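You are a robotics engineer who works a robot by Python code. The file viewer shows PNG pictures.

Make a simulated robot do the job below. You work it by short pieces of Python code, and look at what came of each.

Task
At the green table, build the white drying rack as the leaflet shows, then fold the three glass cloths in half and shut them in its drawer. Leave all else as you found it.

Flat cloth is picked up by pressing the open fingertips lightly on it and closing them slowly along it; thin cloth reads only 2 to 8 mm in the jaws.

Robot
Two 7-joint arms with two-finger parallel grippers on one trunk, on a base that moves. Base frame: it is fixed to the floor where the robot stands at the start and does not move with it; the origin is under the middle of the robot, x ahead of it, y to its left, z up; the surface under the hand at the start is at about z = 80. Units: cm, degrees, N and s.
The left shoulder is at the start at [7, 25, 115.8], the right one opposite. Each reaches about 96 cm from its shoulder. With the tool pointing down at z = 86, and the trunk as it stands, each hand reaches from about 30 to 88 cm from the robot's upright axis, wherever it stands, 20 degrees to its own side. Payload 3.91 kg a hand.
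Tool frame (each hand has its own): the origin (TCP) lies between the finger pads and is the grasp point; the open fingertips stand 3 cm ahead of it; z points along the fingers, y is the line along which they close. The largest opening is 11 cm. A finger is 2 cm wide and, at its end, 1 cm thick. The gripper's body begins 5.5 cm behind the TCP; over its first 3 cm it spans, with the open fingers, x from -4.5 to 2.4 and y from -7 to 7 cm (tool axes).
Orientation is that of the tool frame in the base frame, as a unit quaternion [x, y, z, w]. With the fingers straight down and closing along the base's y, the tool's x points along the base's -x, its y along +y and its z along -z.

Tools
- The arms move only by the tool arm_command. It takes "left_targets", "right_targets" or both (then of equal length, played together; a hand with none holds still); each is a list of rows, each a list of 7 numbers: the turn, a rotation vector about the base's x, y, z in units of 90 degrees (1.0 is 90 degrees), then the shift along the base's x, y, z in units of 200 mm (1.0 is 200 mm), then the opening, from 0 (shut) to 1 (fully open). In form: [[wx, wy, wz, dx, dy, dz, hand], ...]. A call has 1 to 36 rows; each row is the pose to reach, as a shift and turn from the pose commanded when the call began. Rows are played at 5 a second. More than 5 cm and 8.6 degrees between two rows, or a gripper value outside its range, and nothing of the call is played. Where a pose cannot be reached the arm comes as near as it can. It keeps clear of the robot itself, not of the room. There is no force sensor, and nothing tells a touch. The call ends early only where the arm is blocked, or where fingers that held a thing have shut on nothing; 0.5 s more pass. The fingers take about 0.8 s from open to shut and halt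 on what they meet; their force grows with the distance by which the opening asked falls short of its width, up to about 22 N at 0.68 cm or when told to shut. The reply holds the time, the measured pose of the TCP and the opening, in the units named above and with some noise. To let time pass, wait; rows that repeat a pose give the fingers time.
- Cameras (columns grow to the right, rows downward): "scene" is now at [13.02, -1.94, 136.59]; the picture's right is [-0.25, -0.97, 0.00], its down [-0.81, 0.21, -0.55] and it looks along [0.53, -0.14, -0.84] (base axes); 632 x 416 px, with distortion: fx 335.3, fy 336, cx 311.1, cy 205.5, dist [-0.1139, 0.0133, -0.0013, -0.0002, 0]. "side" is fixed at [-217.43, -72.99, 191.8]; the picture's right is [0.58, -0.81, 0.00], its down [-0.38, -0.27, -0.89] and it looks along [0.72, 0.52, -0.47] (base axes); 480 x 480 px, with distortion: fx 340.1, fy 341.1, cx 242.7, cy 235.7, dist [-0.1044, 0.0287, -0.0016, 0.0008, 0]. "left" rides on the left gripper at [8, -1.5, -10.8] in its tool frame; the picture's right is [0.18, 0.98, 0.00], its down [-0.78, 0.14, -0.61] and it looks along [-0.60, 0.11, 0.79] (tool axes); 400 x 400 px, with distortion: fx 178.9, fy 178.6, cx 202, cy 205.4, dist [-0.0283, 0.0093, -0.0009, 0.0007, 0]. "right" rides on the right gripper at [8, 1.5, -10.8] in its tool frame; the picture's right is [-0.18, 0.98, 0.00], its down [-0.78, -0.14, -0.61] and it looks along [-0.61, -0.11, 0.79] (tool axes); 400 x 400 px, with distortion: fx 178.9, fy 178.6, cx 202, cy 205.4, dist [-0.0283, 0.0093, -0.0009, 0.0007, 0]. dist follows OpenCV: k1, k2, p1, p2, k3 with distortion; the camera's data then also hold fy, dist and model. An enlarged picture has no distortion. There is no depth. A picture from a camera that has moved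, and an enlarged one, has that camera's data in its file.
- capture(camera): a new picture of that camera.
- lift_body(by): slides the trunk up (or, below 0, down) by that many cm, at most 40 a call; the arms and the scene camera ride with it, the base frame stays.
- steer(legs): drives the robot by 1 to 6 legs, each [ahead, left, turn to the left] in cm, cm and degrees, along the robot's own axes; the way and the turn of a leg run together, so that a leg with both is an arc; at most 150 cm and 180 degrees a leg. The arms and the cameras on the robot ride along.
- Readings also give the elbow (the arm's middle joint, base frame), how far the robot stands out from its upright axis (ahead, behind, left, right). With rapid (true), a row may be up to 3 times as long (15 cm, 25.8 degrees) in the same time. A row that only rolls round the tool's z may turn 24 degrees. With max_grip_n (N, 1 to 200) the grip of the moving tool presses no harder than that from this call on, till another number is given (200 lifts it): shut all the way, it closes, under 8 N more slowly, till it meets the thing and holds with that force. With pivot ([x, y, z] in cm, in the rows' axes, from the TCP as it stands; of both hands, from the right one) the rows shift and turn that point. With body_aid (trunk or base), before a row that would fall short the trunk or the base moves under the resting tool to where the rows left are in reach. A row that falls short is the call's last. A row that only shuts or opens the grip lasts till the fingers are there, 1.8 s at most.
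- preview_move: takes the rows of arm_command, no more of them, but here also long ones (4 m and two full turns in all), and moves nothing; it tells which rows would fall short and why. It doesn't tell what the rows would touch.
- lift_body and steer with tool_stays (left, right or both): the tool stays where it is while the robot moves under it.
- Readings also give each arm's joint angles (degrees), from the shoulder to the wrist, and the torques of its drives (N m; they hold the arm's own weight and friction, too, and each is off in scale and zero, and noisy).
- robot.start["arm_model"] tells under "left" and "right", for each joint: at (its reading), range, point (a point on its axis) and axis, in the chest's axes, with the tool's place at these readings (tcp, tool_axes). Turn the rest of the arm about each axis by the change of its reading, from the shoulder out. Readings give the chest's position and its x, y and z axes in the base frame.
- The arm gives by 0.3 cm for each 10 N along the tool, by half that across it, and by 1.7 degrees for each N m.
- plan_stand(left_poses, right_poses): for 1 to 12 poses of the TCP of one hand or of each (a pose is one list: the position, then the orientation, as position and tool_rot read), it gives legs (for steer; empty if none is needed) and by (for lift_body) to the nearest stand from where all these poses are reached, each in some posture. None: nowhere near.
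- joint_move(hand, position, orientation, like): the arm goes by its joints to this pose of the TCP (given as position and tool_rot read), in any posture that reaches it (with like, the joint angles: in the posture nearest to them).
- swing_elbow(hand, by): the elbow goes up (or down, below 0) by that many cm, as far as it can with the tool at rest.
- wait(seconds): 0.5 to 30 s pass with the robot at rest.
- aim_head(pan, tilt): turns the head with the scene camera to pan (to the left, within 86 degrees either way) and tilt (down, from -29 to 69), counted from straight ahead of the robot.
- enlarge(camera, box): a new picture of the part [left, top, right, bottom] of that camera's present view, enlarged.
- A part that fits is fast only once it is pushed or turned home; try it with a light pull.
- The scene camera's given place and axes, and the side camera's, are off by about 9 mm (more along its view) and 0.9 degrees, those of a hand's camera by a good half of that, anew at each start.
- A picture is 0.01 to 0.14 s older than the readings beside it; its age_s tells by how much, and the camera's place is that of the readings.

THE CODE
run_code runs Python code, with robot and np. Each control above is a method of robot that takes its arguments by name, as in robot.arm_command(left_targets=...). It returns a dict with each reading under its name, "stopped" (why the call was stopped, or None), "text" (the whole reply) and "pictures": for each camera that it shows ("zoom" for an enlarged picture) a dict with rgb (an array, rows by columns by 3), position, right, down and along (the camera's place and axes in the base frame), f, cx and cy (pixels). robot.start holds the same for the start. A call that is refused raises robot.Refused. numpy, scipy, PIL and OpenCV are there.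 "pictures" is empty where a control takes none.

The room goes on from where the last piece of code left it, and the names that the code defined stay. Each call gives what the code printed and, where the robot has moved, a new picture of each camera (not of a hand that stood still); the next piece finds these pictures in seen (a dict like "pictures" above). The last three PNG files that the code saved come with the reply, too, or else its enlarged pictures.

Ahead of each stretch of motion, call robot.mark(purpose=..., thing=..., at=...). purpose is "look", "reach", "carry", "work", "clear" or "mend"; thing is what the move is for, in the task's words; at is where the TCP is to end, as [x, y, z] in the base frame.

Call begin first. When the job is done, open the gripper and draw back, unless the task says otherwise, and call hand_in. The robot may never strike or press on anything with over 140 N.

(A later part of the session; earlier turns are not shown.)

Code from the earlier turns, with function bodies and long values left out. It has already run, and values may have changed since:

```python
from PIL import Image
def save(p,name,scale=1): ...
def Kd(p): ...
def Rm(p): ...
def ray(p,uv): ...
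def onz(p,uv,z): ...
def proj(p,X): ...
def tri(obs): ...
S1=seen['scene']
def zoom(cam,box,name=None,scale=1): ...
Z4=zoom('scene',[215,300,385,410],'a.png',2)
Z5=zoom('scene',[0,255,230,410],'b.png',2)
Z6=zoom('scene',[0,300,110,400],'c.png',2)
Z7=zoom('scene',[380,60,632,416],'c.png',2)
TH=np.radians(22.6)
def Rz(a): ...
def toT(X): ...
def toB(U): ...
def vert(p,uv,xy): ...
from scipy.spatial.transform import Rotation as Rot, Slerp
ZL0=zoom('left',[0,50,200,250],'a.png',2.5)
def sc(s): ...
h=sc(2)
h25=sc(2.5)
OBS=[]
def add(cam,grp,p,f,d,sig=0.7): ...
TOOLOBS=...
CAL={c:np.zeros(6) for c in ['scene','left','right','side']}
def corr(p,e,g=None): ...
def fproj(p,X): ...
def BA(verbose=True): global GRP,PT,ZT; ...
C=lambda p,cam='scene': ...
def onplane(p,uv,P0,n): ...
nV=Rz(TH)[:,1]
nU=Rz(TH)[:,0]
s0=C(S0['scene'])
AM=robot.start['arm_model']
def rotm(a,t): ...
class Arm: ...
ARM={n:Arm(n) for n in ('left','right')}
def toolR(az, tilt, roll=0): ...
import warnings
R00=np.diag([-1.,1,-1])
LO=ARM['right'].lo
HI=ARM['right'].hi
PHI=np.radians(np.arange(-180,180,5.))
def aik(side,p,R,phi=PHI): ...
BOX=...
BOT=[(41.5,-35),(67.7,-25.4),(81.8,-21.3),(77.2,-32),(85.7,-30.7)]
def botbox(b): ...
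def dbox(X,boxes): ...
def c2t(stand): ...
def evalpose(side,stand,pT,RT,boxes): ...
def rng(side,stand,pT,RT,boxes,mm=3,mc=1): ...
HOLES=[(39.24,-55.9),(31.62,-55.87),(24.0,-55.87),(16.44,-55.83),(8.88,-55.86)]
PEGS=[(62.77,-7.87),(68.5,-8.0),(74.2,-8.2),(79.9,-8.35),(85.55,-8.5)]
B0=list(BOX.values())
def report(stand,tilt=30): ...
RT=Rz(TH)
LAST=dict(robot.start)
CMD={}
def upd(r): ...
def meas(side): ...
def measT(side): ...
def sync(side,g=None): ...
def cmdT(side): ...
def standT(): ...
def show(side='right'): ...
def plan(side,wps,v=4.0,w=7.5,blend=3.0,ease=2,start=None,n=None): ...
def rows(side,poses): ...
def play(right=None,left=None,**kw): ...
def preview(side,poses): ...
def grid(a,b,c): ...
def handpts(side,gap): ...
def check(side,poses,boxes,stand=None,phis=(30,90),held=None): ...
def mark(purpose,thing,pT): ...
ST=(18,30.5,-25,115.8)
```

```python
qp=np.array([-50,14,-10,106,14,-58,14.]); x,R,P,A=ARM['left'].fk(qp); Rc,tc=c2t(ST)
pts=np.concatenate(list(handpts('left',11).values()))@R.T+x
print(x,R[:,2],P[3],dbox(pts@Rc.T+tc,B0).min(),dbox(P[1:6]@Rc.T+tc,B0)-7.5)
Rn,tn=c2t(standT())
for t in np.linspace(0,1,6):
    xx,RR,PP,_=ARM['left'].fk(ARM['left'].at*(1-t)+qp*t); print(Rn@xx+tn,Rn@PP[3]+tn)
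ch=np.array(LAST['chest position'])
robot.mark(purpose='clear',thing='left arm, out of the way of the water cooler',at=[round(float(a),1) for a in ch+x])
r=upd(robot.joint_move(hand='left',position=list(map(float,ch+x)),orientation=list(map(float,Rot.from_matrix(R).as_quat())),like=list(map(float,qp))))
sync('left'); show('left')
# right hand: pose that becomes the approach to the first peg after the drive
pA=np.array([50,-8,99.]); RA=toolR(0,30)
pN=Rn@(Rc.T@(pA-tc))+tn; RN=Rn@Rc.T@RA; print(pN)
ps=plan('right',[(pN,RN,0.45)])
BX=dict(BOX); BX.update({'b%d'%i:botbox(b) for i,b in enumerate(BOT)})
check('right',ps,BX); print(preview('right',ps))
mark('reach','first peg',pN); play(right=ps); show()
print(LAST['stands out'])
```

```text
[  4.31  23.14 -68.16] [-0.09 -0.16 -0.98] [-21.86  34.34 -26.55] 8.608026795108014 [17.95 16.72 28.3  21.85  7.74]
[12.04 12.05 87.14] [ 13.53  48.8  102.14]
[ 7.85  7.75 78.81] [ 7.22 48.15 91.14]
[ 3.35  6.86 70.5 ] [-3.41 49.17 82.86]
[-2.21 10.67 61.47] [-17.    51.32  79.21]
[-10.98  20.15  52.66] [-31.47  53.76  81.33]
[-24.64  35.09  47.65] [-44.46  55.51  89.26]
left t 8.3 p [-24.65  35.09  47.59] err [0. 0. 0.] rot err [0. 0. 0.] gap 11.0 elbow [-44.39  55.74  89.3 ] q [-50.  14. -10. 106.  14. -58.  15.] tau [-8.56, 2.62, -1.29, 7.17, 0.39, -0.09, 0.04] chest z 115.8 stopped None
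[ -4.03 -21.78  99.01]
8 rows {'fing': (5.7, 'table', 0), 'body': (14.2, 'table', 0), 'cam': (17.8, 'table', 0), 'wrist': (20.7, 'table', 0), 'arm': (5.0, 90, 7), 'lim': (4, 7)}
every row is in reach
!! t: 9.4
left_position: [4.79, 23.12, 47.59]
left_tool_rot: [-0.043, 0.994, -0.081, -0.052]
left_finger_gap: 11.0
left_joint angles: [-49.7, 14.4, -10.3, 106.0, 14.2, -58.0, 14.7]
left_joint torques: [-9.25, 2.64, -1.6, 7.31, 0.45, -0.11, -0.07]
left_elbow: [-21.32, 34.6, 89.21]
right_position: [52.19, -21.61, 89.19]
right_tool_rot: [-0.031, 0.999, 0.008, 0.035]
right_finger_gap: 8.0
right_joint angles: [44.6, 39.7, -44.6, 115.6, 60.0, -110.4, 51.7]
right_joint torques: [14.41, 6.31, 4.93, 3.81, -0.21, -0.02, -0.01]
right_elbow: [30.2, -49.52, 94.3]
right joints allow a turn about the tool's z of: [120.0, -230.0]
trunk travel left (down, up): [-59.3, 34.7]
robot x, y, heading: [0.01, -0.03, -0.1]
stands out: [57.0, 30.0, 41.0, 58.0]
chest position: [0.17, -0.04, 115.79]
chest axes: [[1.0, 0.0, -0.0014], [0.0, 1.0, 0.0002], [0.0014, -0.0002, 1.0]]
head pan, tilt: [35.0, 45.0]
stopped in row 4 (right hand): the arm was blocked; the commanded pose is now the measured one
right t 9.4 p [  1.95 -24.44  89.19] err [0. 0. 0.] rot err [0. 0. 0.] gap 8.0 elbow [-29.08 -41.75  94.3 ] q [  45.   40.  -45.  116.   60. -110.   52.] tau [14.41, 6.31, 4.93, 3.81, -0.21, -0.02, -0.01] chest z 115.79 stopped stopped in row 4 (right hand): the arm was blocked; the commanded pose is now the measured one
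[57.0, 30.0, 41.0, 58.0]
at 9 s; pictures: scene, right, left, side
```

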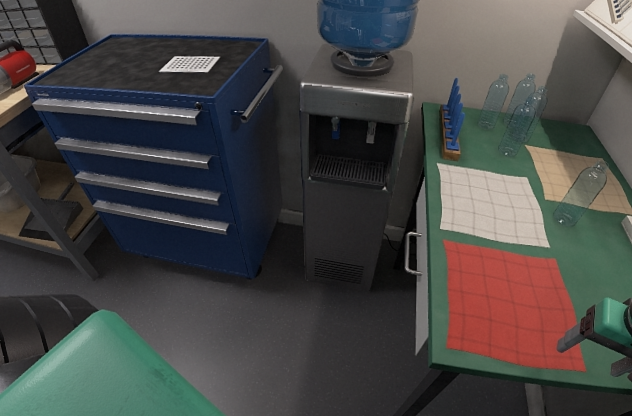

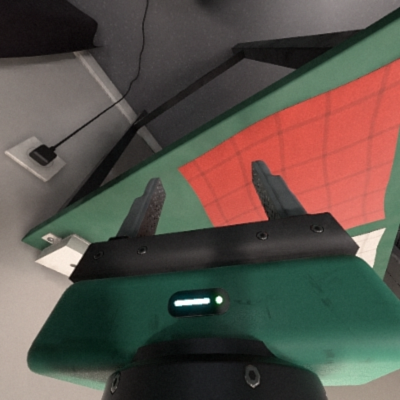

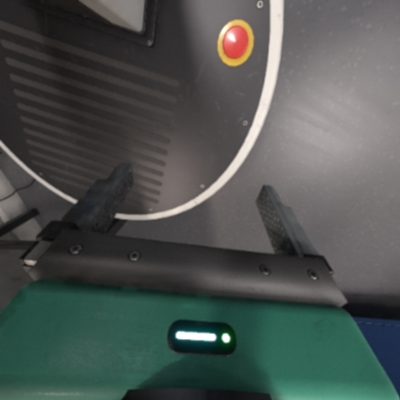

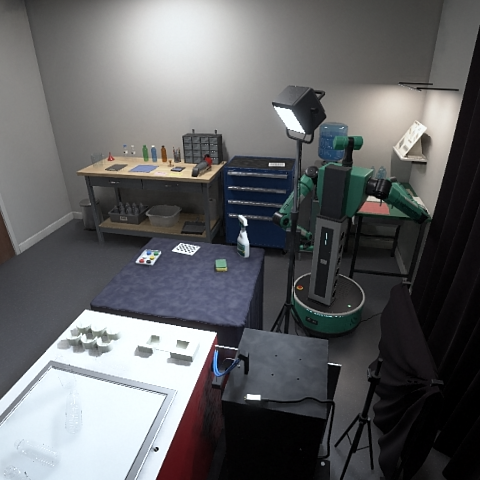

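```python
for uv in [(868,652),(852,617),(877,620),(912,668)]: print(toT(onz(s0,h(*uv),0)),toT(onz(s0,h(*uv),5)))
s1=C(S1)
for uv in [(540,0),(515,220),(480,410)]:
    print([toT(onplane(s1,uv,toB([0,vv,0]),nV)) for vv in (-62,-55,-50,-45)])
Za=zoom('side',[360,150,480,330],'a.png',2)
Zb=zoom('right',[0,0,160,160],'b.png',2)
for ph in (50,60,70,80):
    print(ph,[evalpose('right',standT(),p,R,B0)[3][int((ph+180)/5)] for p,R,g in ps[2:5]])
```

```text
[-31.05 -50.34   0.  ] [-30.88 -48.2    5.  ]
[-24.03 -53.03   0.  ] [-24.12 -50.79   5.  ]
[-27.76 -56.66   0.  ] [-27.71 -54.29   5.  ]
[-38.95 -54.96   0.  ] [-38.49 -52.65   5.  ]
[array([-24.55, -62.  , 161.6 ]), array([-24.76, -55.  , 159.6 ]), array([-24.9 , -50.  , 158.16]), array([-25.05, -45.  , 156.73])]
[array([-24.56, -62.  , 125.61]), array([-24.76, -55.  , 127.48]), array([-24.9 , -50.  , 128.82]), array([-25.05, -45.  , 130.16])]
[array([-25.46, -62.  ,  82.15]), array([-25.56, -55.  ,  88.71]), array([-25.64, -50.  ,  93.4 ]), array([-25.71, -45.  ,  98.09])]
50 [array([-30.21, -40.28,  91.96]), array([-31.42, -40.85,  92.15]), array([-32.62, -41.38,  92.37])]
60 [array([-30.67, -43.55,  96.54]), array([-32.06, -44.15,  96.87]), array([-33.47, -44.7 ,  97.23])]
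70 [array([-30.78, -46.04, 101.6 ]), array([-32.36, -46.66, 102.1 ]), array([-33.97, -47.2 , 102.6 ])]
80 [array([-30.54, -47.66, 107.  ]), array([-32.29, -48.28, 107.68]), array([-34.1 , -48.79, 108.33])]
at 9 s; pictures: a.png, b.png
```

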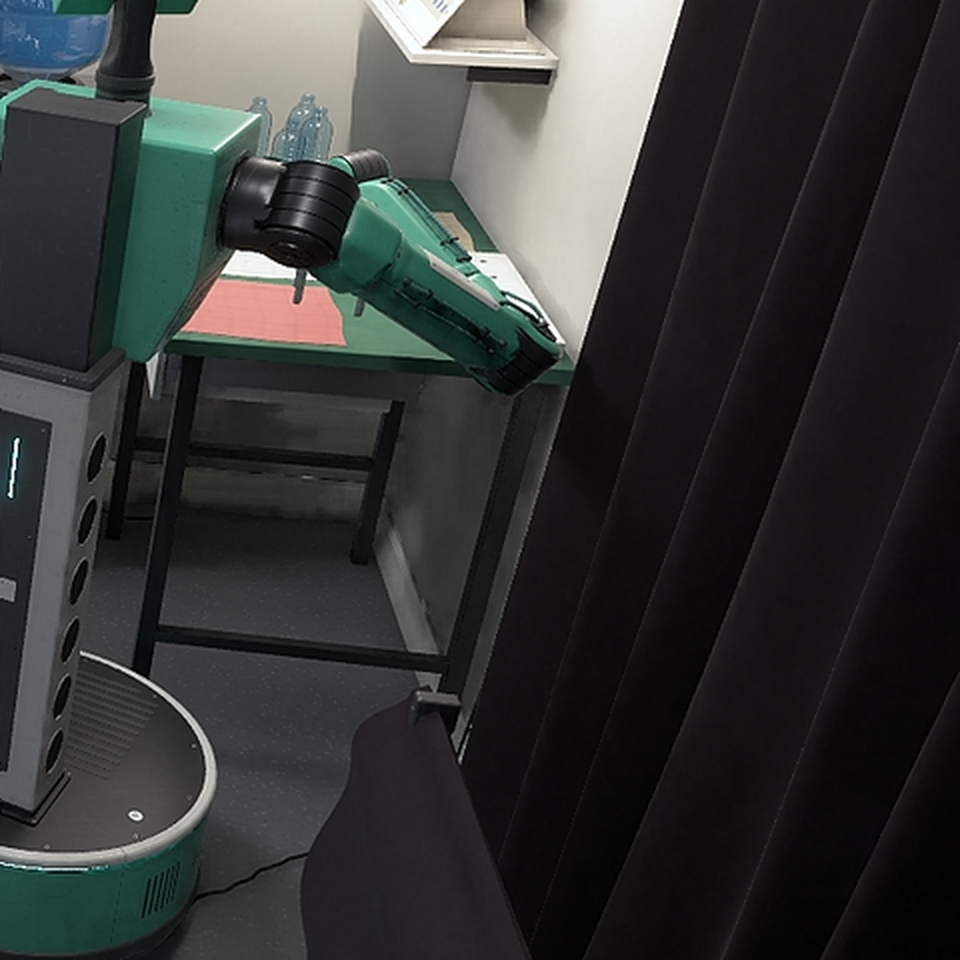

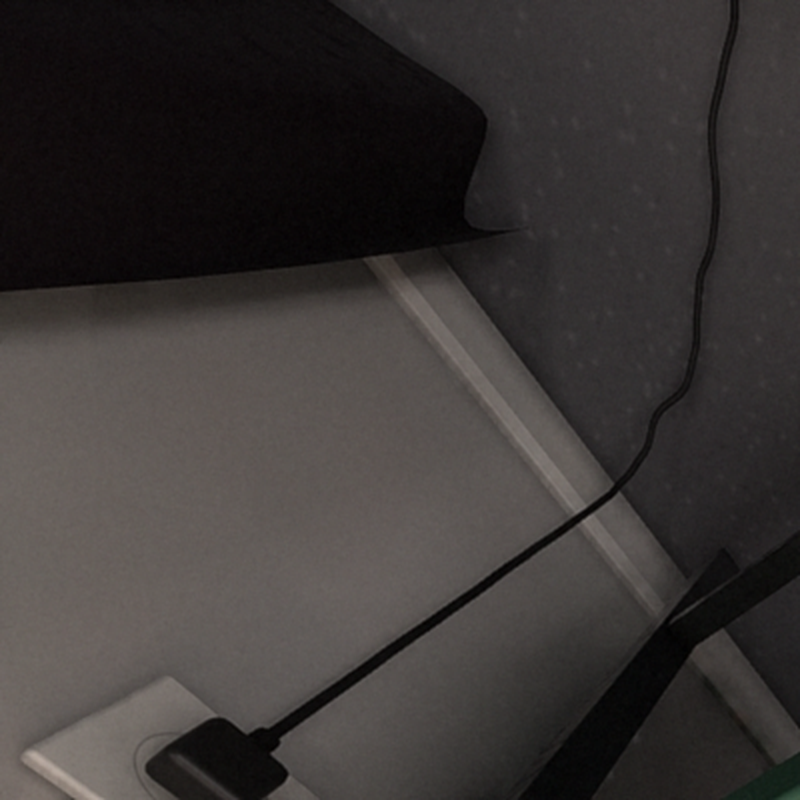

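```python
BOX['curtain']=((-200,-99,0),(-22.5,-48.5,300)); B0=list(BOX.values())
def legs_to(pts):
    u,v,hd,_=standT(); L=[]
    for (u2,v2,h2) in pts:
        d=Rz(np.radians(hd)).T@np.array([u2-u,v2-v,0]); a=np.radians(h2-hd)
        if abs(a)>1e-3:
            M=np.array([[np.sin(a),np.cos(a)-1],[1-np.cos(a),np.sin(a)]])/a; d[:2]=np.linalg.solve(M,d[:2])
        L.append([round(float(d[0]),1),round(float(d[1]),1),round(float(h2-hd),1)]); u,v,hd=u2,v2,h2
    return L
L=legs_to([(-13,32,standT()[2]),(14,31,-25)]); print(L)
mark('reach','pegs in their holder',[52,-10.6,89.2])
r=upd(robot.steer(legs=L)); print(r['text']); sync('left');sync('right'); print(standT()); show()
robot.mark(purpose='look',thing='pegs and rack',at=list(LAST['right_position']))
r=upd(robot.aim_head(pan=-10,tilt=44))
```

```text
[[16.5, 24.8, 0.0], [25.1, 10.0, -2.3]]
t: 13.3
left_position: [47.57, 57.55, 47.58]
left_tool_rot: [-0.023, 0.995, -0.08, -0.054]
left_finger_gap: 11.0
left_joint angles: [-49.7, 14.4, -10.3, 106.0, 14.2, -58.0, 14.7]
left_joint torques: [-8.26, 1.8, -1.44, 7.08, 0.36, -0.13, -0.04]
left_elbow: [21.87, 70.1, 89.2]
right_position: [93.17, 10.9, 89.14]
right_tool_rot: [-0.011, 0.999, 0.007, 0.035]
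right_finger_gap: 8.0
right_joint angles: [44.6, 39.7, -44.6, 115.6, 60.0, -110.4, 51.7]
right_joint torques: [13.99, 5.33, 5.87, 4.09, -0.16, -0.05, 0.01]
right_elbow: [70.09, -16.01, 94.3]
trunk travel left (down, up): [-59.3, 34.7]
robot x, y, heading: [41.53, 34.69, -2.0]
stands out: [57.0, 30.0, 41.0, 58.0]
chest position: [42.04, 34.58, 115.79]
chest axes: [[0.9992, -0.0401, -0.0019], [0.0401, 0.9992, 0.0002], [0.0018, -0.0003, 1.0]]
head pan, tilt: [35.0, 45.0]
(np.float64(14.17221181884155), np.float64(31.340300128778082), np.float64(-24.600000000000005), np.float64(115.79))
right t 13.3 p [ 52.28 -10.17  89.14] err [0. 0. 0.] rot err [0. 0. 0.] gap 8.0 elbow [ 20.63 -26.14  94.3 ] q [  45.   40.  -45.  116.   60. -110.   52.] tau [13.99, 5.33, 5.87, 4.09, -0.16, -0.05, 0.01] chest z 115.79 stopped None
at 15 s; pictures: scene, right, left, side
```

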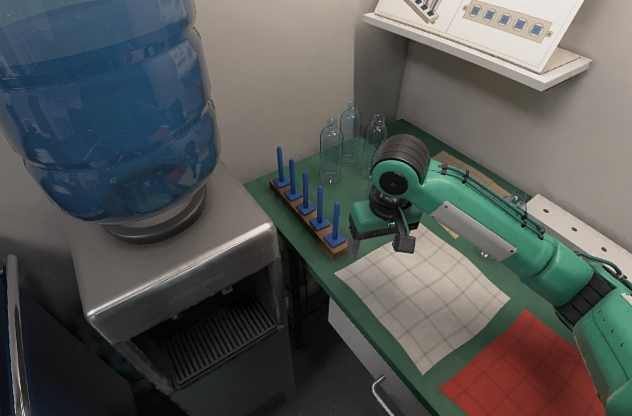

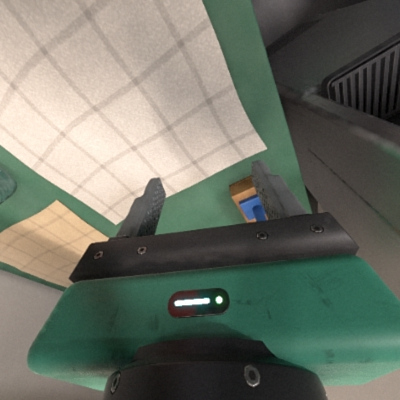

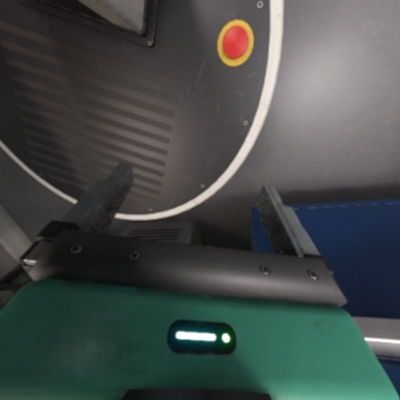

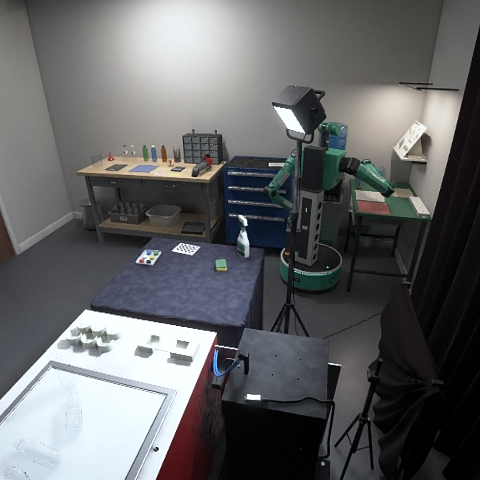

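```python
def standT():
    ax=LAST['chest axes'][0]; c=toT(LAST['chest position']); return (float(c[0]),float(c[1]),float(np.degrees(np.arctan2(ax[1],ax[0])-TH)),float(c[2]))
Y1=zoom('scene',[235,135,385,285],'a.png',2.4)
Y2=zoom('scene',[490,180,632,290],'b.png',2)
Y3=zoom('scene',[300,90,450,200],'c.png',2)
S3=seen['scene']
```

```text
at 15 s; pictures: a.png, b.png, c.png
```

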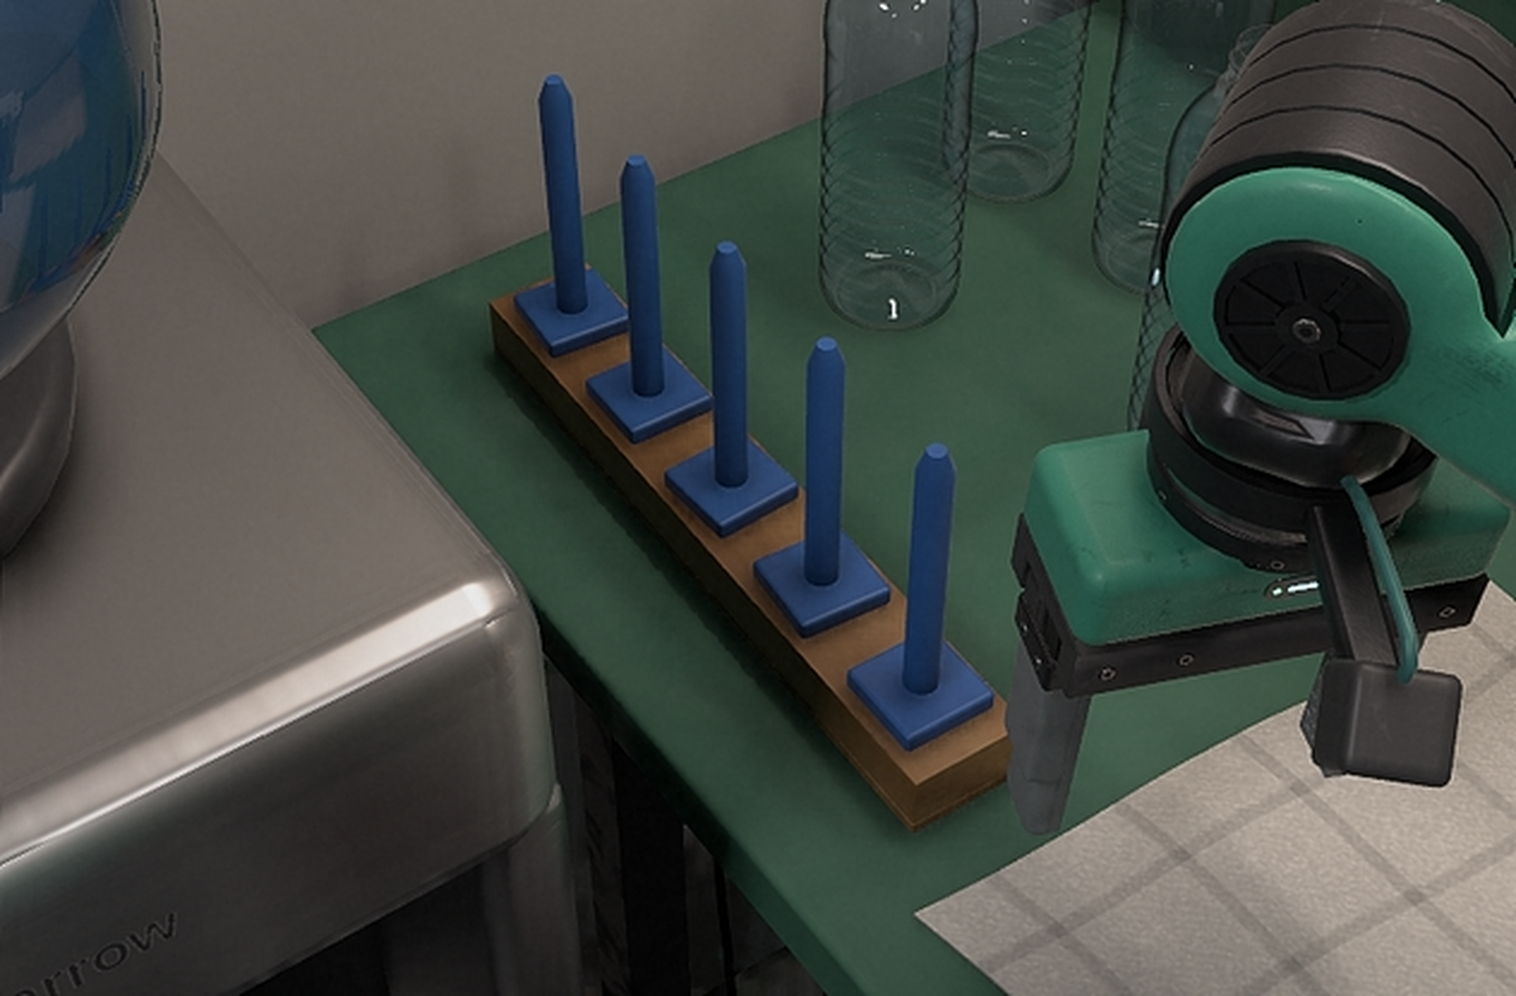

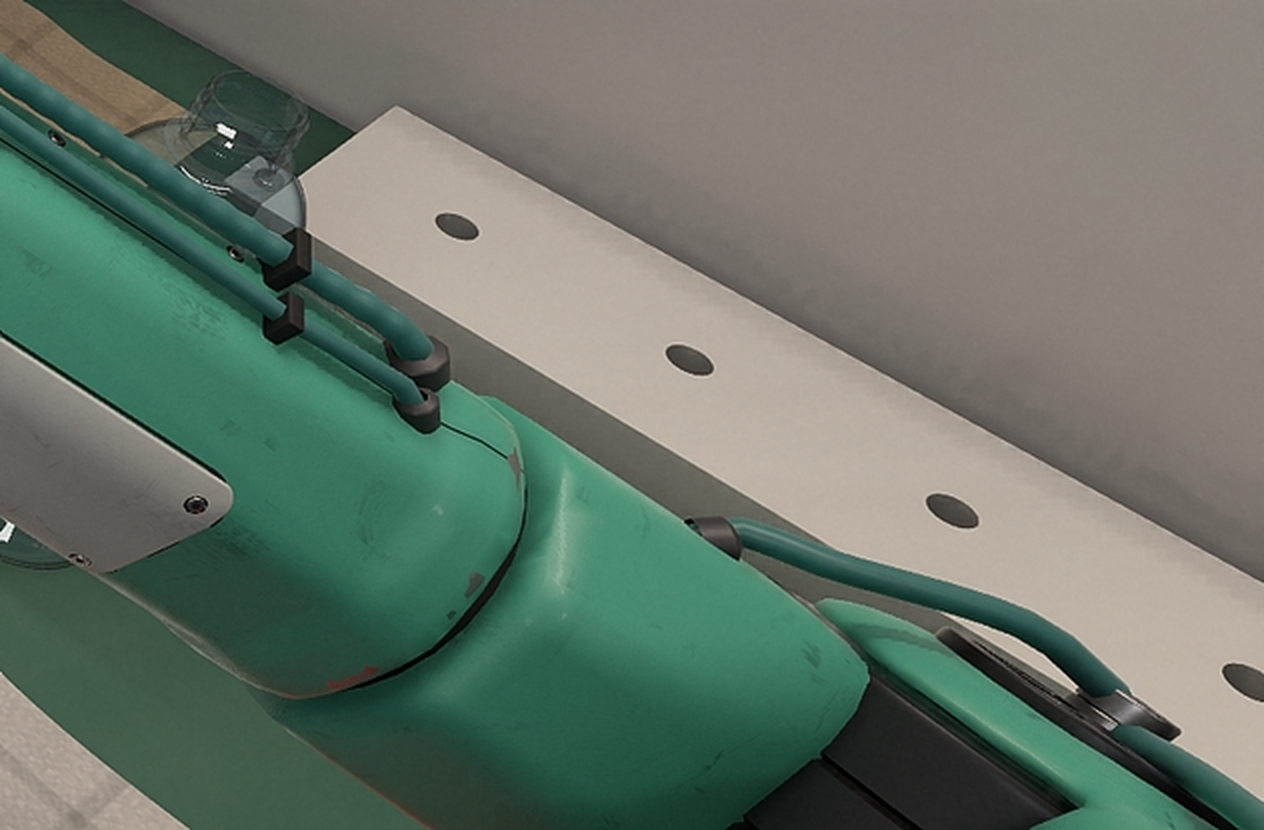

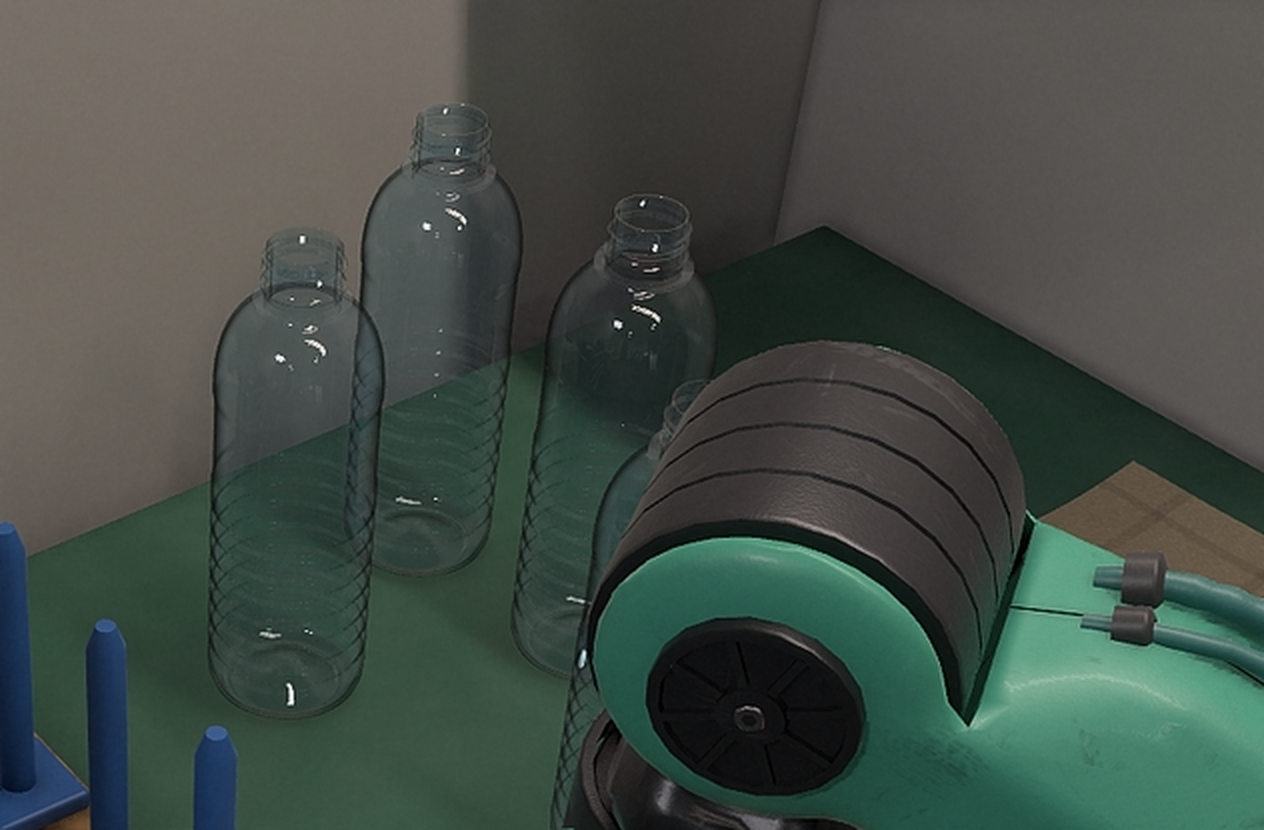

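```python
Y4=zoom('scene',[320,210,560,416],'a.png',2)
YR=zoom('right',[100,110,300,250],'b.png',2.5)
Ys=zoom('side',[355,160,435,240],'c.png',2)
```

```text
at 15 s; pictures: a.png, b.png, c.png
```

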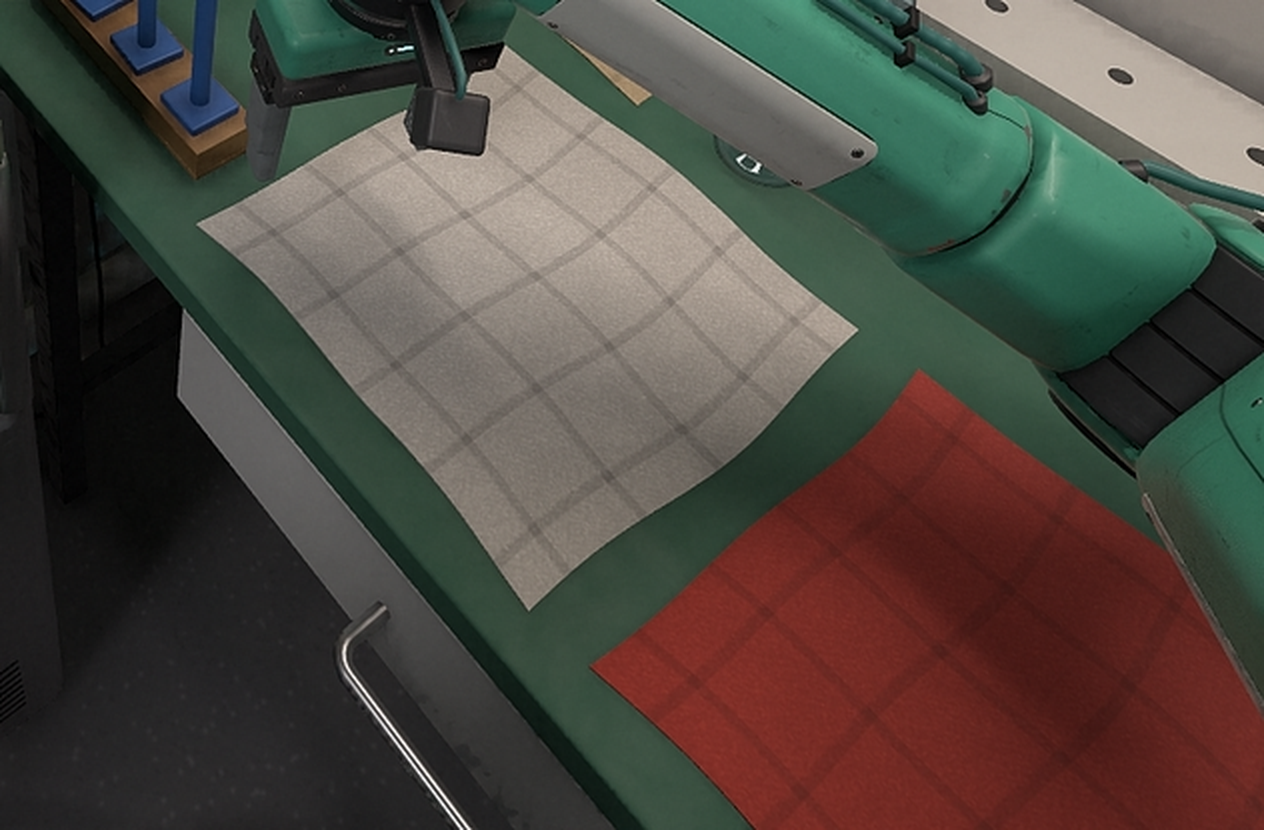

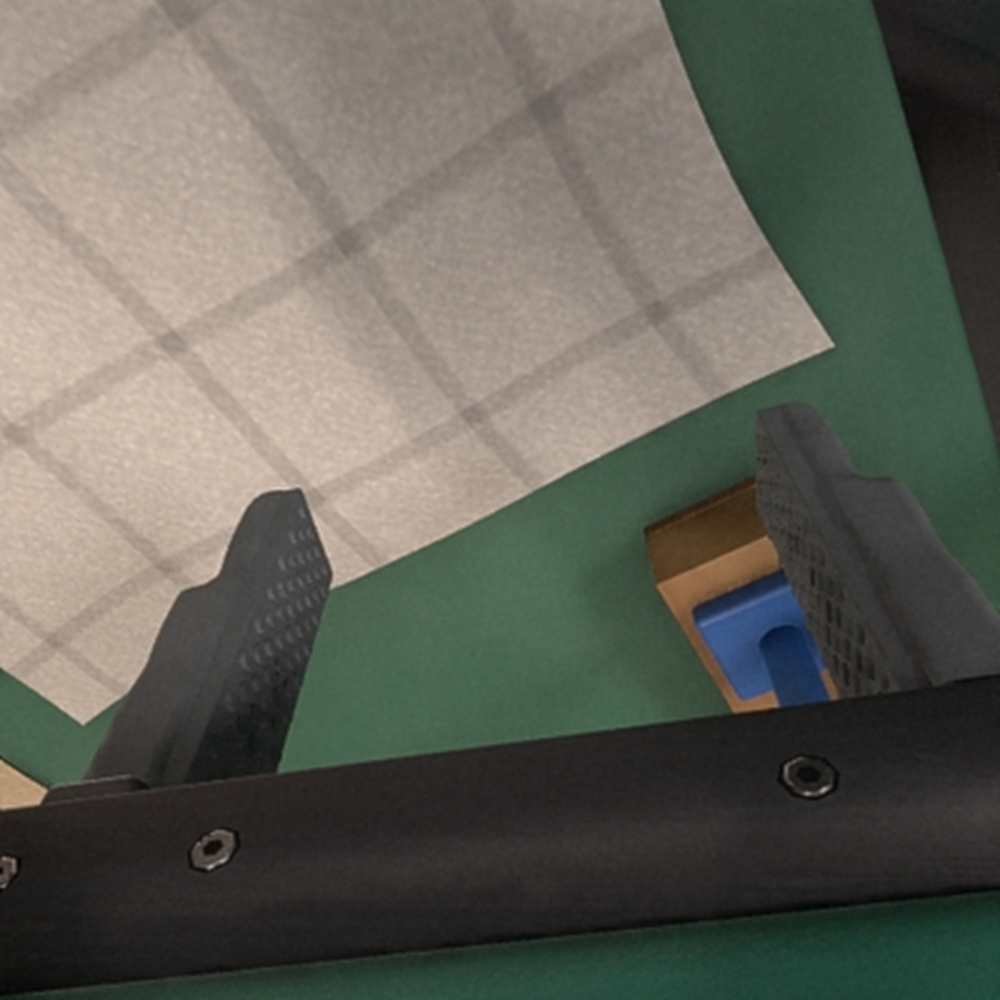

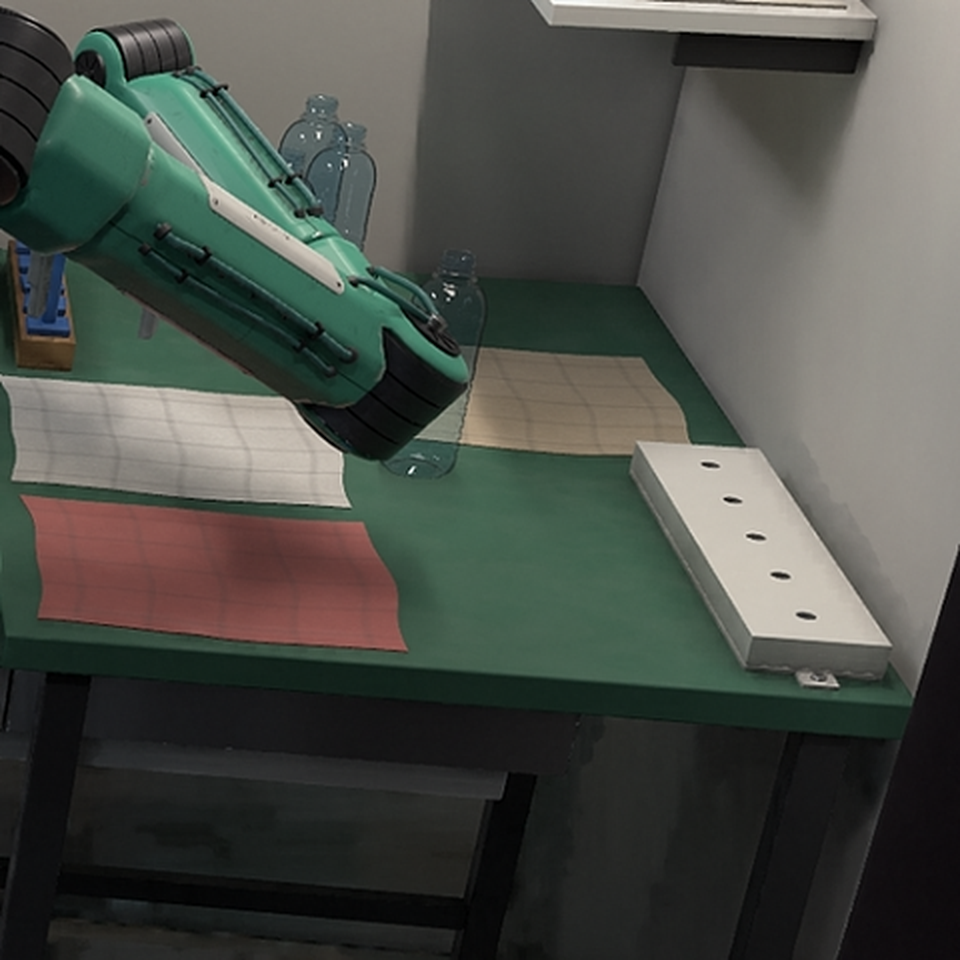

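```python
h24=sc(2.4)
OBS[:]=[o for o in OBS if o[4] not in('tip1','tip5','hd1','hd2','cool_r')]
add('scene','h1',Z6,h,dict(tip1=(498,347),tip2=(455,278),tip3=(417,215),tip4=(382,158),tip5=(349,105),hold1=(535,761),hold1t=(519,702),hold2t=(681,613),hold4t=(334,345)),1.2)
add('scene','h1',Z4,h,dict(H1=(264,195),H2=(394,261),H3=(537,333),H4=(692,412),H5=(864,498),rk2=(267,110)),0.7)
add('scene','h1',Z5,h,dict(B1=(1001,259),B3=(441,147),B5=(581,77),B4=(657,104),B2=(610,186)),1.5)
add('scene','h2',Z7,h,dict(B1=(1125,237),B2=(945,107),B3=(891,60),B5=(955,54),B4=(981,79)),1.5)
add('scene','h3',Y1,h24,dict(tip1=(936,451),tip2=(826,344),tip3=(727,247),tip4=(637,160),tip5=(554,79),hold1=(914,832),hold1t=(918,783),hold4t=(490,304),w1=(914,914),cl=(312,330)),0.7)
add('scene','h3',Y2,h,dict(H1=(457,226),H2=(690,360),H3=(952,511),rk2=(397,105)),0.7)
add('scene','h3',Y2,h,dict(B1=(257,100)),2.5)
add('scene','h3',Y3,h,dict(B3=(306,247),B5=(453,120),B4=(652,214),cf=(826,226),t2=(1134,460)),1.2)
add('scene','h3',Y4,h,dict(w1=(197,223),w3=(858,329),w4=(529,610),red1=(590,666),red2=(919,369),t4=(641,105),w2=(507,46),H2=(997,5),H3=(1120,76)),0.7)
add('right','R3',YR,h25,dict(w1=(835,346),w2=(85,724),hold2t=(657,584)),1.0)
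add('side','sd',Ys,h,dict(H1=(710,465),H2=(732,500),H3=(756,537),H4=(780,575),H5=(806,615),rk1=(636,442),rk2=(758,448),rk3=(891,646),red3=(408,651),red4=(38,617),red1=(20,495),red2=(364,521),w3=(351,508),w4=(12,481),t2=(642,358),cf=(637,286),B1=(458,253),B5=(322,98),B4=(353,126),hold1=(18,367)),0.7)
tp=(LAST['right_position'],LAST['right_tool_rot'])
TOOLOBS+=[('right','R3',YR,h25(317,535),tp,(0,-4,3),3),('right','R3',YR,h25(756,460),tp,(0,4,3),3)]
BA()
for n in PT: print(n,toT(PT[n]))
```

```text
cost 331.61117225003824 zt 79.49747391684203
{'scene': array([ 0.92,  0.06,  1.91, -0.11, -0.07,  0.2 ]), 'left': array([ 0.38, -0.16,  0.05, -0.1 , -0.11, -0.  ]), 'right': array([-0.27,  0.31, -0.07, -0.03, -0.24,  0.25]), 'side': array([ 0.  ,  0.24,  0.44,  0.15, -0.14,  0.5 ])}
{'L0': array([-0.39, -0.07,  0.05, -0.13, -0.1 , -0.17]), 'R0': array([-0.03,  0.22,  0.01,  0.05,  0.02, -0.11]), 'R3': array([-0.23,  0.19,  0.04,  0.08,  0.07,  0.01]), 'h0': array([-0.01, -0.01,  0.  , -0.03,  0.  , -0.03]), 'h1': array([ 0.01,  0.01, -0.01,  0.  ,  0.  ,  0.03]), 'h2': array([ 0.  , -0.01,  0.  , -0.01,  0.01, -0.05]), 'h3': array([ 0.02,  0.  ,  0.  ,  0.01, -0.01,  0.09]), 'sd': array([ 0.,  0., -0.,  0.,  0., -0.])}
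[('sd', 'cr', array([1.1, 2.1])), ('h3', 'H2', array([88.1, 50.8])), ('h3', 'H3', array([100. ,  57.4]))]
[ 0.97  0.5  -0.42  0.04 -1.24  1.67 -0.28 -0.44  0.12 -0.33  0.08  0.08]
B1 [ 40.84 -34.46  97.25]
B2 [ 71.57 -26.76  94.82]
B3 [ 80.93 -21.16  97.05]
B4 [ 76.2  -31.62  97.02]
B5 [ 84.55 -30.24  97.15]
H1 [ 38.59 -55.27  82.27]
H2 [ 31.1  -55.28  82.27]
H3 [ 23.59 -55.35  82.22]
H4 [ 16.06 -55.28  82.29]
H5 [  8.56 -55.31  82.31]
cf [ 92.46 -61.1   79.42]
cl [92.4  -0.77 79.39]
cn [ 0.39 -0.75 79.39]
cr [  0.63 -61.17  79.4 ]
dr0 [ 7.16 -1.15 64.96]
hold1 [58.94 -5.45 79.54]
hold1t [58.97 -5.49 81.98]
hold2t [58.58 -9.74 82.25]
hold4t [87.01 -6.16 81.89]
red1 [28.37 -3.62 79.62]
red2 [ 27.72 -28.86  79.64]
red3 [  2.87 -28.41  79.62]
red4 [ 3.43 -3.22 79.68]
rk1 [ 43.12 -50.88  82.14]
rk2 [ 43.05 -59.71  82.3 ]
rk3 [  4.1  -59.78  82.3 ]
t1 [ 72.37 -32.15  79.65]
t2 [ 71.9  -57.41  79.59]
t3 [ 47.01 -56.95  79.64]
t4 [ 47.41 -31.73  79.71]
tip1 [61.7  -7.65 93.03]
tip2 [67.29 -7.77 93.07]
tip3 [72.89 -7.94 93.09]
tip4 [78.48 -8.09 93.08]
tip5 [84.12 -8.24 93.09]
w1 [56.44 -3.56 79.62]
w2 [ 55.71 -28.75  79.68]
w3 [ 30.84 -28.38  79.62]
w4 [31.44 -3.17 79.64]
at 15 s; pictures: none, as the robot has not moved
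```

```python
OBS[:]=[o for o in OBS if not (o[2] is Y4 and o[4] in('H2','H3'))]
add('scene','h3',Y4,h,dict(H1=(997,5),H2=(1120,76)),0.7)
BA()
for n in ['H1','H2','H3','H4','H5','tip1','tip2','tip3','tip4','tip5','B1','B3','B4','B5','rk1','rk2','rk3']: print(n,toT(PT[n]))
y1=corr(Y1,CAL['scene'],GRP['h3']); zh=81.97
t1=PT['tip1']; zf=vert(y1,h24(921,684),t1)[2]; print('flange top',zf)
for q in ([(847,676),(907,739),(994,694)],[(753,567),(806,625),(890,585)],[(665,477),(723,527),(799,485)],[(586,383),(635,431),(712,393)],[(513,297),(554,343)]):
    X=[toT(onz(y1,h24(*uv),zf)) for uv in q]; d=X[0]-X[1]; print(X,np.linalg.norm(d),np.degrees(np.arctan2(d[1],d[0])))
print('rod dia',np.linalg.norm(vert(y1,h24(911,560),t1)-vert(y1,h24(948,560),t1)))
y2=corr(Y2,CAL['scene'],GRP['h3']); print('hole',np.linalg.norm(onz(y2,h(928,501),82.3)-onz(y2,h(977,522),82.3)))
sd=corr(Ys,CAL['side']); print('wall',[toT(onplane(sd,h(*uv),toB([uu,0,0]),nU)) for uv,uu in (((876,16),48.3),((872,45),48.3),((533,0),48.3),((672,64),51),((640,270),93))])
y3=corr(Y3,CAL['scene'],GRP['h3']); print('corner',tri([(y3,h(797,125)),(corr(Z5,CAL['scene']),h(940,60))]), [toT(onplane(y3,h(*uv),toB([uu,0,0]),nU)) for uv in((820,0),(775,240)) for uu in (93,95)])
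```

```text
cost 38.816610669392304 zt 79.50129241164944
{'scene': array([ 0.92,  0.06,  1.91, -0.11, -0.07,  0.2 ]), 'left': array([ 0.38, -0.16,  0.05, -0.1 , -0.11, -0.  ]), 'right': array([-0.27,  0.31, -0.07, -0.03, -0.24,  0.25]), 'side': array([ 0.  ,  0.24,  0.46,  0.16, -0.14,  0.5 ])}
{'L0': array([-0.39, -0.07,  0.05, -0.13, -0.1 , -0.17]), 'R0': array([-0.02,  0.22,  0.01,  0.05,  0.02, -0.12]), 'R3': array([-0.23,  0.19,  0.04,  0.08,  0.07,  0.01]), 'h0': array([-0.01, -0.01,  0.  , -0.03,  0.  , -0.03]), 'h1': array([ 0.  ,  0.01, -0.01,  0.  , -0.  ,  0.02]), 'h2': array([ 0.  , -0.01,  0.  , -0.01,  0.01, -0.05]), 'h3': array([ 0.02,  0.  ,  0.  ,  0.  , -0.01,  0.09]), 'sd': array([ 0.,  0., -0.,  0.,  0., -0.])}
[('sd', 'cr', array([1.1, 2.1]))]
[ 0.98  0.49 -0.42  0.04 -1.24  1.67 -0.28 -0.45  0.12 -0.33  0.08  0.07]
H1 [ 38.6  -55.28  82.28]
H2 [ 31.08 -55.27  82.28]
H3 [ 23.57 -55.33  82.24]
H4 [ 16.05 -55.28  82.29]
H5 [  8.56 -55.31  82.32]
tip1 [61.71 -7.65 93.03]
tip2 [67.29 -7.78 93.08]
tip3 [72.89 -7.94 93.09]
tip4 [78.48 -8.09 93.08]
tip5 [84.13 -8.24 93.09]
B1 [ 40.84 -34.46  97.25]
B3 [ 80.94 -21.16  97.05]
B4 [ 76.21 -31.63  97.02]
B5 [ 84.56 -30.24  97.15]
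rk1 [ 43.11 -50.88  82.15]
rk2 [ 43.06 -59.72  82.31]
rk3 [  4.1  -59.78  82.3 ]
flange top 82.64303361035391
[array([63.32, -5.93, 82.64]), array([60.15, -5.94, 82.64]), array([60.01, -9.34, 82.64])] 3.164758190140032 0.1728719371604299
[array([69.02, -6.18, 82.64]), array([65.86, -6.13, 82.64]), array([65.7 , -9.48, 82.64])] 3.1610629674638053 -1.04455799493679
[array([74.38, -6.11, 82.64]), array([71.17, -6.41, 82.64]), array([71.34, -9.75, 82.64])] 3.2257552239828713 5.281457119468051
[array([80.21, -6.42, 82.64]), array([76.99, -6.52, 82.64]), array([77.09, -9.92, 82.64])] 3.2211685508358974 1.6718853105610267
[array([86.05, -6.71, 82.64]), array([82.82, -6.61, 82.64])] 3.226883085966565 -1.7043706489859551
rod dia 1.1215906054077611
hole 1.2374106460214285
wall [array([ 48.3 , -61.89, 115.23]), array([ 48.3 , -62.12, 113.03]), array([ 48.3 , -37.66, 115.27]), array([ 51.  , -49.2 , 110.16]), array([ 93.  , -61.19,  80.71])]
corner (array([153.28, -20.08,  82.72]), [0.07, 0.07]) [array([ 93.  , -58.29,  90.8 ]), array([ 95.  , -60.73,  89.4 ]), array([ 93.  , -58.41,  79.36]), array([ 95.  , -60.85,  77.62])]
at 15 s; pictures: none, as the robot has not moved
```

```python
BOX['shelf']=((48,-63,112.5),(95.5,-37.5,145)); BOX['bracket']=((49,-63,109.5),(93,-48.5,113)); BOX['wall']=((-200,-99,0),(200,-62,300)); BOX['wall2']=((94.5,-99,0),(200,200,300))
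BOX['table']=((0.3,-61.2,76),(92.5,-.7,79.5)); BOX['rack']=((4,-59.8,79),(43.1,-50.8,82.3)); BOX['cooler']=((61.5,5.3,0),(96,37,96.8)); BOX['holder']=((58.8,-10.6,79),(87,-5.4,82))
HOLES=[np.array([u,-55.29,82.29]) for u in (38.59,31.08,23.57,16.06,8.55)]
PEGS=[toT(PT['tip%d'%i]) for i in range(1,6)]
BOT=[(40.84,-34.46),(66.9,-25.1),(80.94,-21.16),(76.21,-31.63),(84.56,-30.24)]
def botbox(b): return ((b[0]-2.8,b[1]-2.8,79),(b[0]+2.8,b[1]+2.8,97.2))
def pegbox(p): return ((p[0]-.6,p[1]-.6,82),(p[0]+.6,p[1]+.6,93.4))
def world(pegs=(),holes=(),bots=(0,1,2,3,4)):
    d=dict(BOX); d.update({'b%d'%(i+1):botbox(BOT[i]) for i in bots}); d.update({'p%d'%(i+1):pegbox(PEGS[i]) for i in pegs}); d.update({'h%d'%(i+1):pegbox(HOLES[i]) for i in holes}); return d
B0=list(BOX.values())
TILT=30; GD=3.5
def pegpts(): 
    a=toolR(0,TILT).T@np.array([0,0,-1.]); return np.array([a*t for t in (0,3,6,9.7)]+[a*7.3+toolR(0,TILT).T@np.array([x,y,0]) for x in(-1.7,1.7) for y in(-1.7,1.7)])
Rp=toolR(0,TILT); g=PEGS[0]-[0,0,GD]; pre=g-Rp[:,2]*7.5
ps=plan('right',[(pre,Rp,0.35)],v=3); check('right',ps,world(pegs=range(5)),phis=(40,80)); print(preview('right',ps))
Rh=toolR(-90,TILT); hv=HOLES[0]+[0,0,11.1-GD+4]
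st_=(g,Rp,0.1)
ps2=plan('right',[(g+[0,0,5],None,None,2),([45,-14,98],toolR(-25,TILT),None),([28,-32,98],toolR(-65,TILT),None),([28,-47,97.5],Rh,None),(hv,Rh,None)],start=st_)
check('right',ps2,world(pegs=range(1,5)),phis=(40,80),held=pegpts())
for p,R,_ in ps2[::3]: print(p,rng('right',standT(),p,R,list(world().values())))
mark('reach','first peg',g); play(right=ps); show()
```

```text
7 rows {'fing': (1.6, 'p1', 5), 'body': (3.7, 'p1', 0), 'cam': (14.7, 'p1', 0), 'wrist': (10.0, 'p1', 0), 'arm': (1.0, 40, 0), 'lim': (23, 6)}
every row is in reach
23 rows {'fing': (2.6, 'p2', 0), 'body': (4.8, 'bracket', 22), 'cam': (2.4, 'b1', 19), 'wrist': (4.2, 'shelf', 22), 'held': (0.0, 'holder', 0), 'arm': (0.4, 40, 0), 'lim': (4, 10)}
[61.71 -7.65 90.04] b0 lim[-20,130] free[-20,130] q=[ 45  36 -47 113  45 -87  30] | b1 lim[29,130] free[45,130] q=[  45   36  -47  113 -135   87 -150]
[59.88 -8.34 94.72] b0 lim[20,130] free[40,130] q=[ 48  38 -45 118  48 -92  33] | b1 lim[25,130] free[40,130] q=[  48   38  -45  118 -132   92 -147]
[ 49.39 -12.33  97.09] b0 lim[45,135] free[45,135] q=[  38   47  -32  133   48 -103   47] | b1 lim[45,135] free[45,135] q=[  38   47  -32  133 -132  103 -133]
[ 40.31 -18.97  98.  ] b0 lim[50,145] free[50,145] q=[  20   55  -10  140   48 -108   54] | b1 lim[50,145] free[50,145] q=[  20   55  -10  140 -132  108 -126]
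[ 32.2  -27.56  98.  ] b0 lim[-155,150] free[-155,150] q=[  -3   58   18  139   47 -108   56] | b1 lim[-155,150] free[-155,150] q=[  -3   58   18  139 -133  108 -124]
[ 28.   -37.5   97.82] b0 lim[-170,155] free[-170,155] q=[ -10   58   28  127   43 -108   59] | b1 lim[-170,155] free[-170,155] q=[ -10   58   28  127 -137  108 -121]
[ 29.91 -48.3   96.86] b0 lim[-170,165] free[-170,165] q=[   6   61   14  107   36 -105   63] | b1 lim[-170,165] free[-170,165] q=[   6   61   14  107 -144  105 -117]
[ 37.81 -54.68  94.16] b0 lim[-155,165] free[-155,165] q=[ 30  59  -9  87  33 -97  61] | b1 lim[-140,165] free[-140,165] q=[  30   59   -9   87 -147   97 -119]
right t 17.2 p [57.8  -7.56 96.15] err [-0.16  0.08  0.13] rot err [ 0.23 -0.05 -0.34] gap 4.01 elbow [ 21.09 -28.17  97.9 ] q [ 51.  43. -48. 122.  53. -91.  37.] tau [14.55, 5.46, 5.57, 3.06, -0.35, 0.2, -0.04] chest z 115.79 stopped None
at 17 s; pictures: scene, right, side
```

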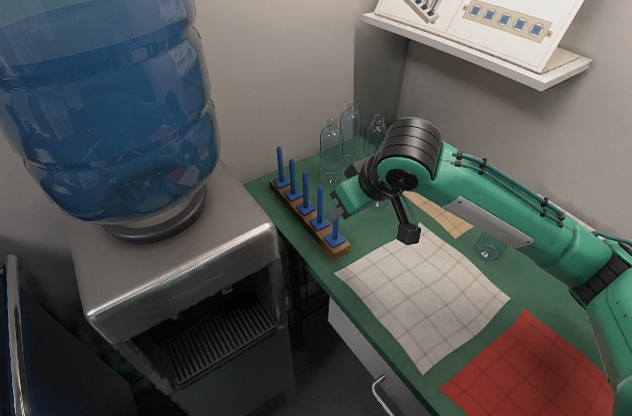

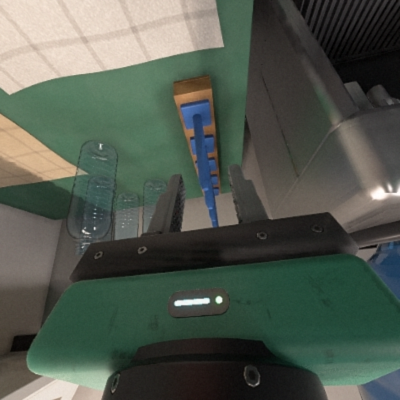

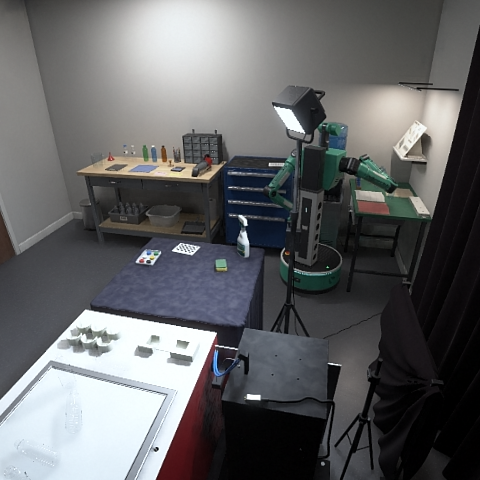

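```python
from PIL import ImageDraw
def ov(p,name,pts=(),lines=(),scale=2.5):
    im=Image.fromarray(p['rgb']); im=im.resize((int(im.width*scale),int(im.height*scale)),Image.LANCZOS); d=ImageDraw.Draw(im)
    f=lambda X:(fproj(p,toB(X))+.5)*scale-.5
    for X in pts:
        x,y=f(X); d.line([x-5,y,x+5,y],fill=(255,255,0)); d.line([x,y-5,x,y+5],fill=(255,255,0))
    for L in lines: d.line([tuple(f(X)) for X in L],fill=(0,255,0))
    im.save(name)
def zoomat(cam,XT,size,aspect=1.):
    p=corr(robot.capture(camera=cam)['pictures'][cam],CAL[cam]); u,v=fproj(p,toB(XT)); H,W=p['rgb'].shape[:2]
    a=size*aspect/2;b=size/2; u=np.clip(u,a,W-a); v=np.clip(v,b,H-b)
    return zoom(cam,[round(u-a),round(v-b),round(u+a),round(v+b)])
def sq(c,hw=1.7,R=np.eye(3)): return [c+R@np.array([x*hw,y*hw,0]) for x,y in((-1,-1),(1,-1),(1,1),(-1,1),(-1,-1))]
YR2=zoom('right',[130,70,290,230]); pc=C(YR2,'right'); p,R=measT('right')
t=PEGS[0]; ov(pc,'a.png',pts=[t,t-[0,0,10.43],p+R@[0,2,3],p+R@[0,-2,3],toT(PT['hold1']),toT(PT['hold1t'])],lines=[sq(t-[0,0,10.43])])
Y5=zoom('scene',[270,140,430,250]); ov(C(Y5),'b.png',pts=[p+R@[0,2,3],p+R@[0,3,3],t],scale=2)
```

```text
at 17 s; pictures: a.png, b.png
```

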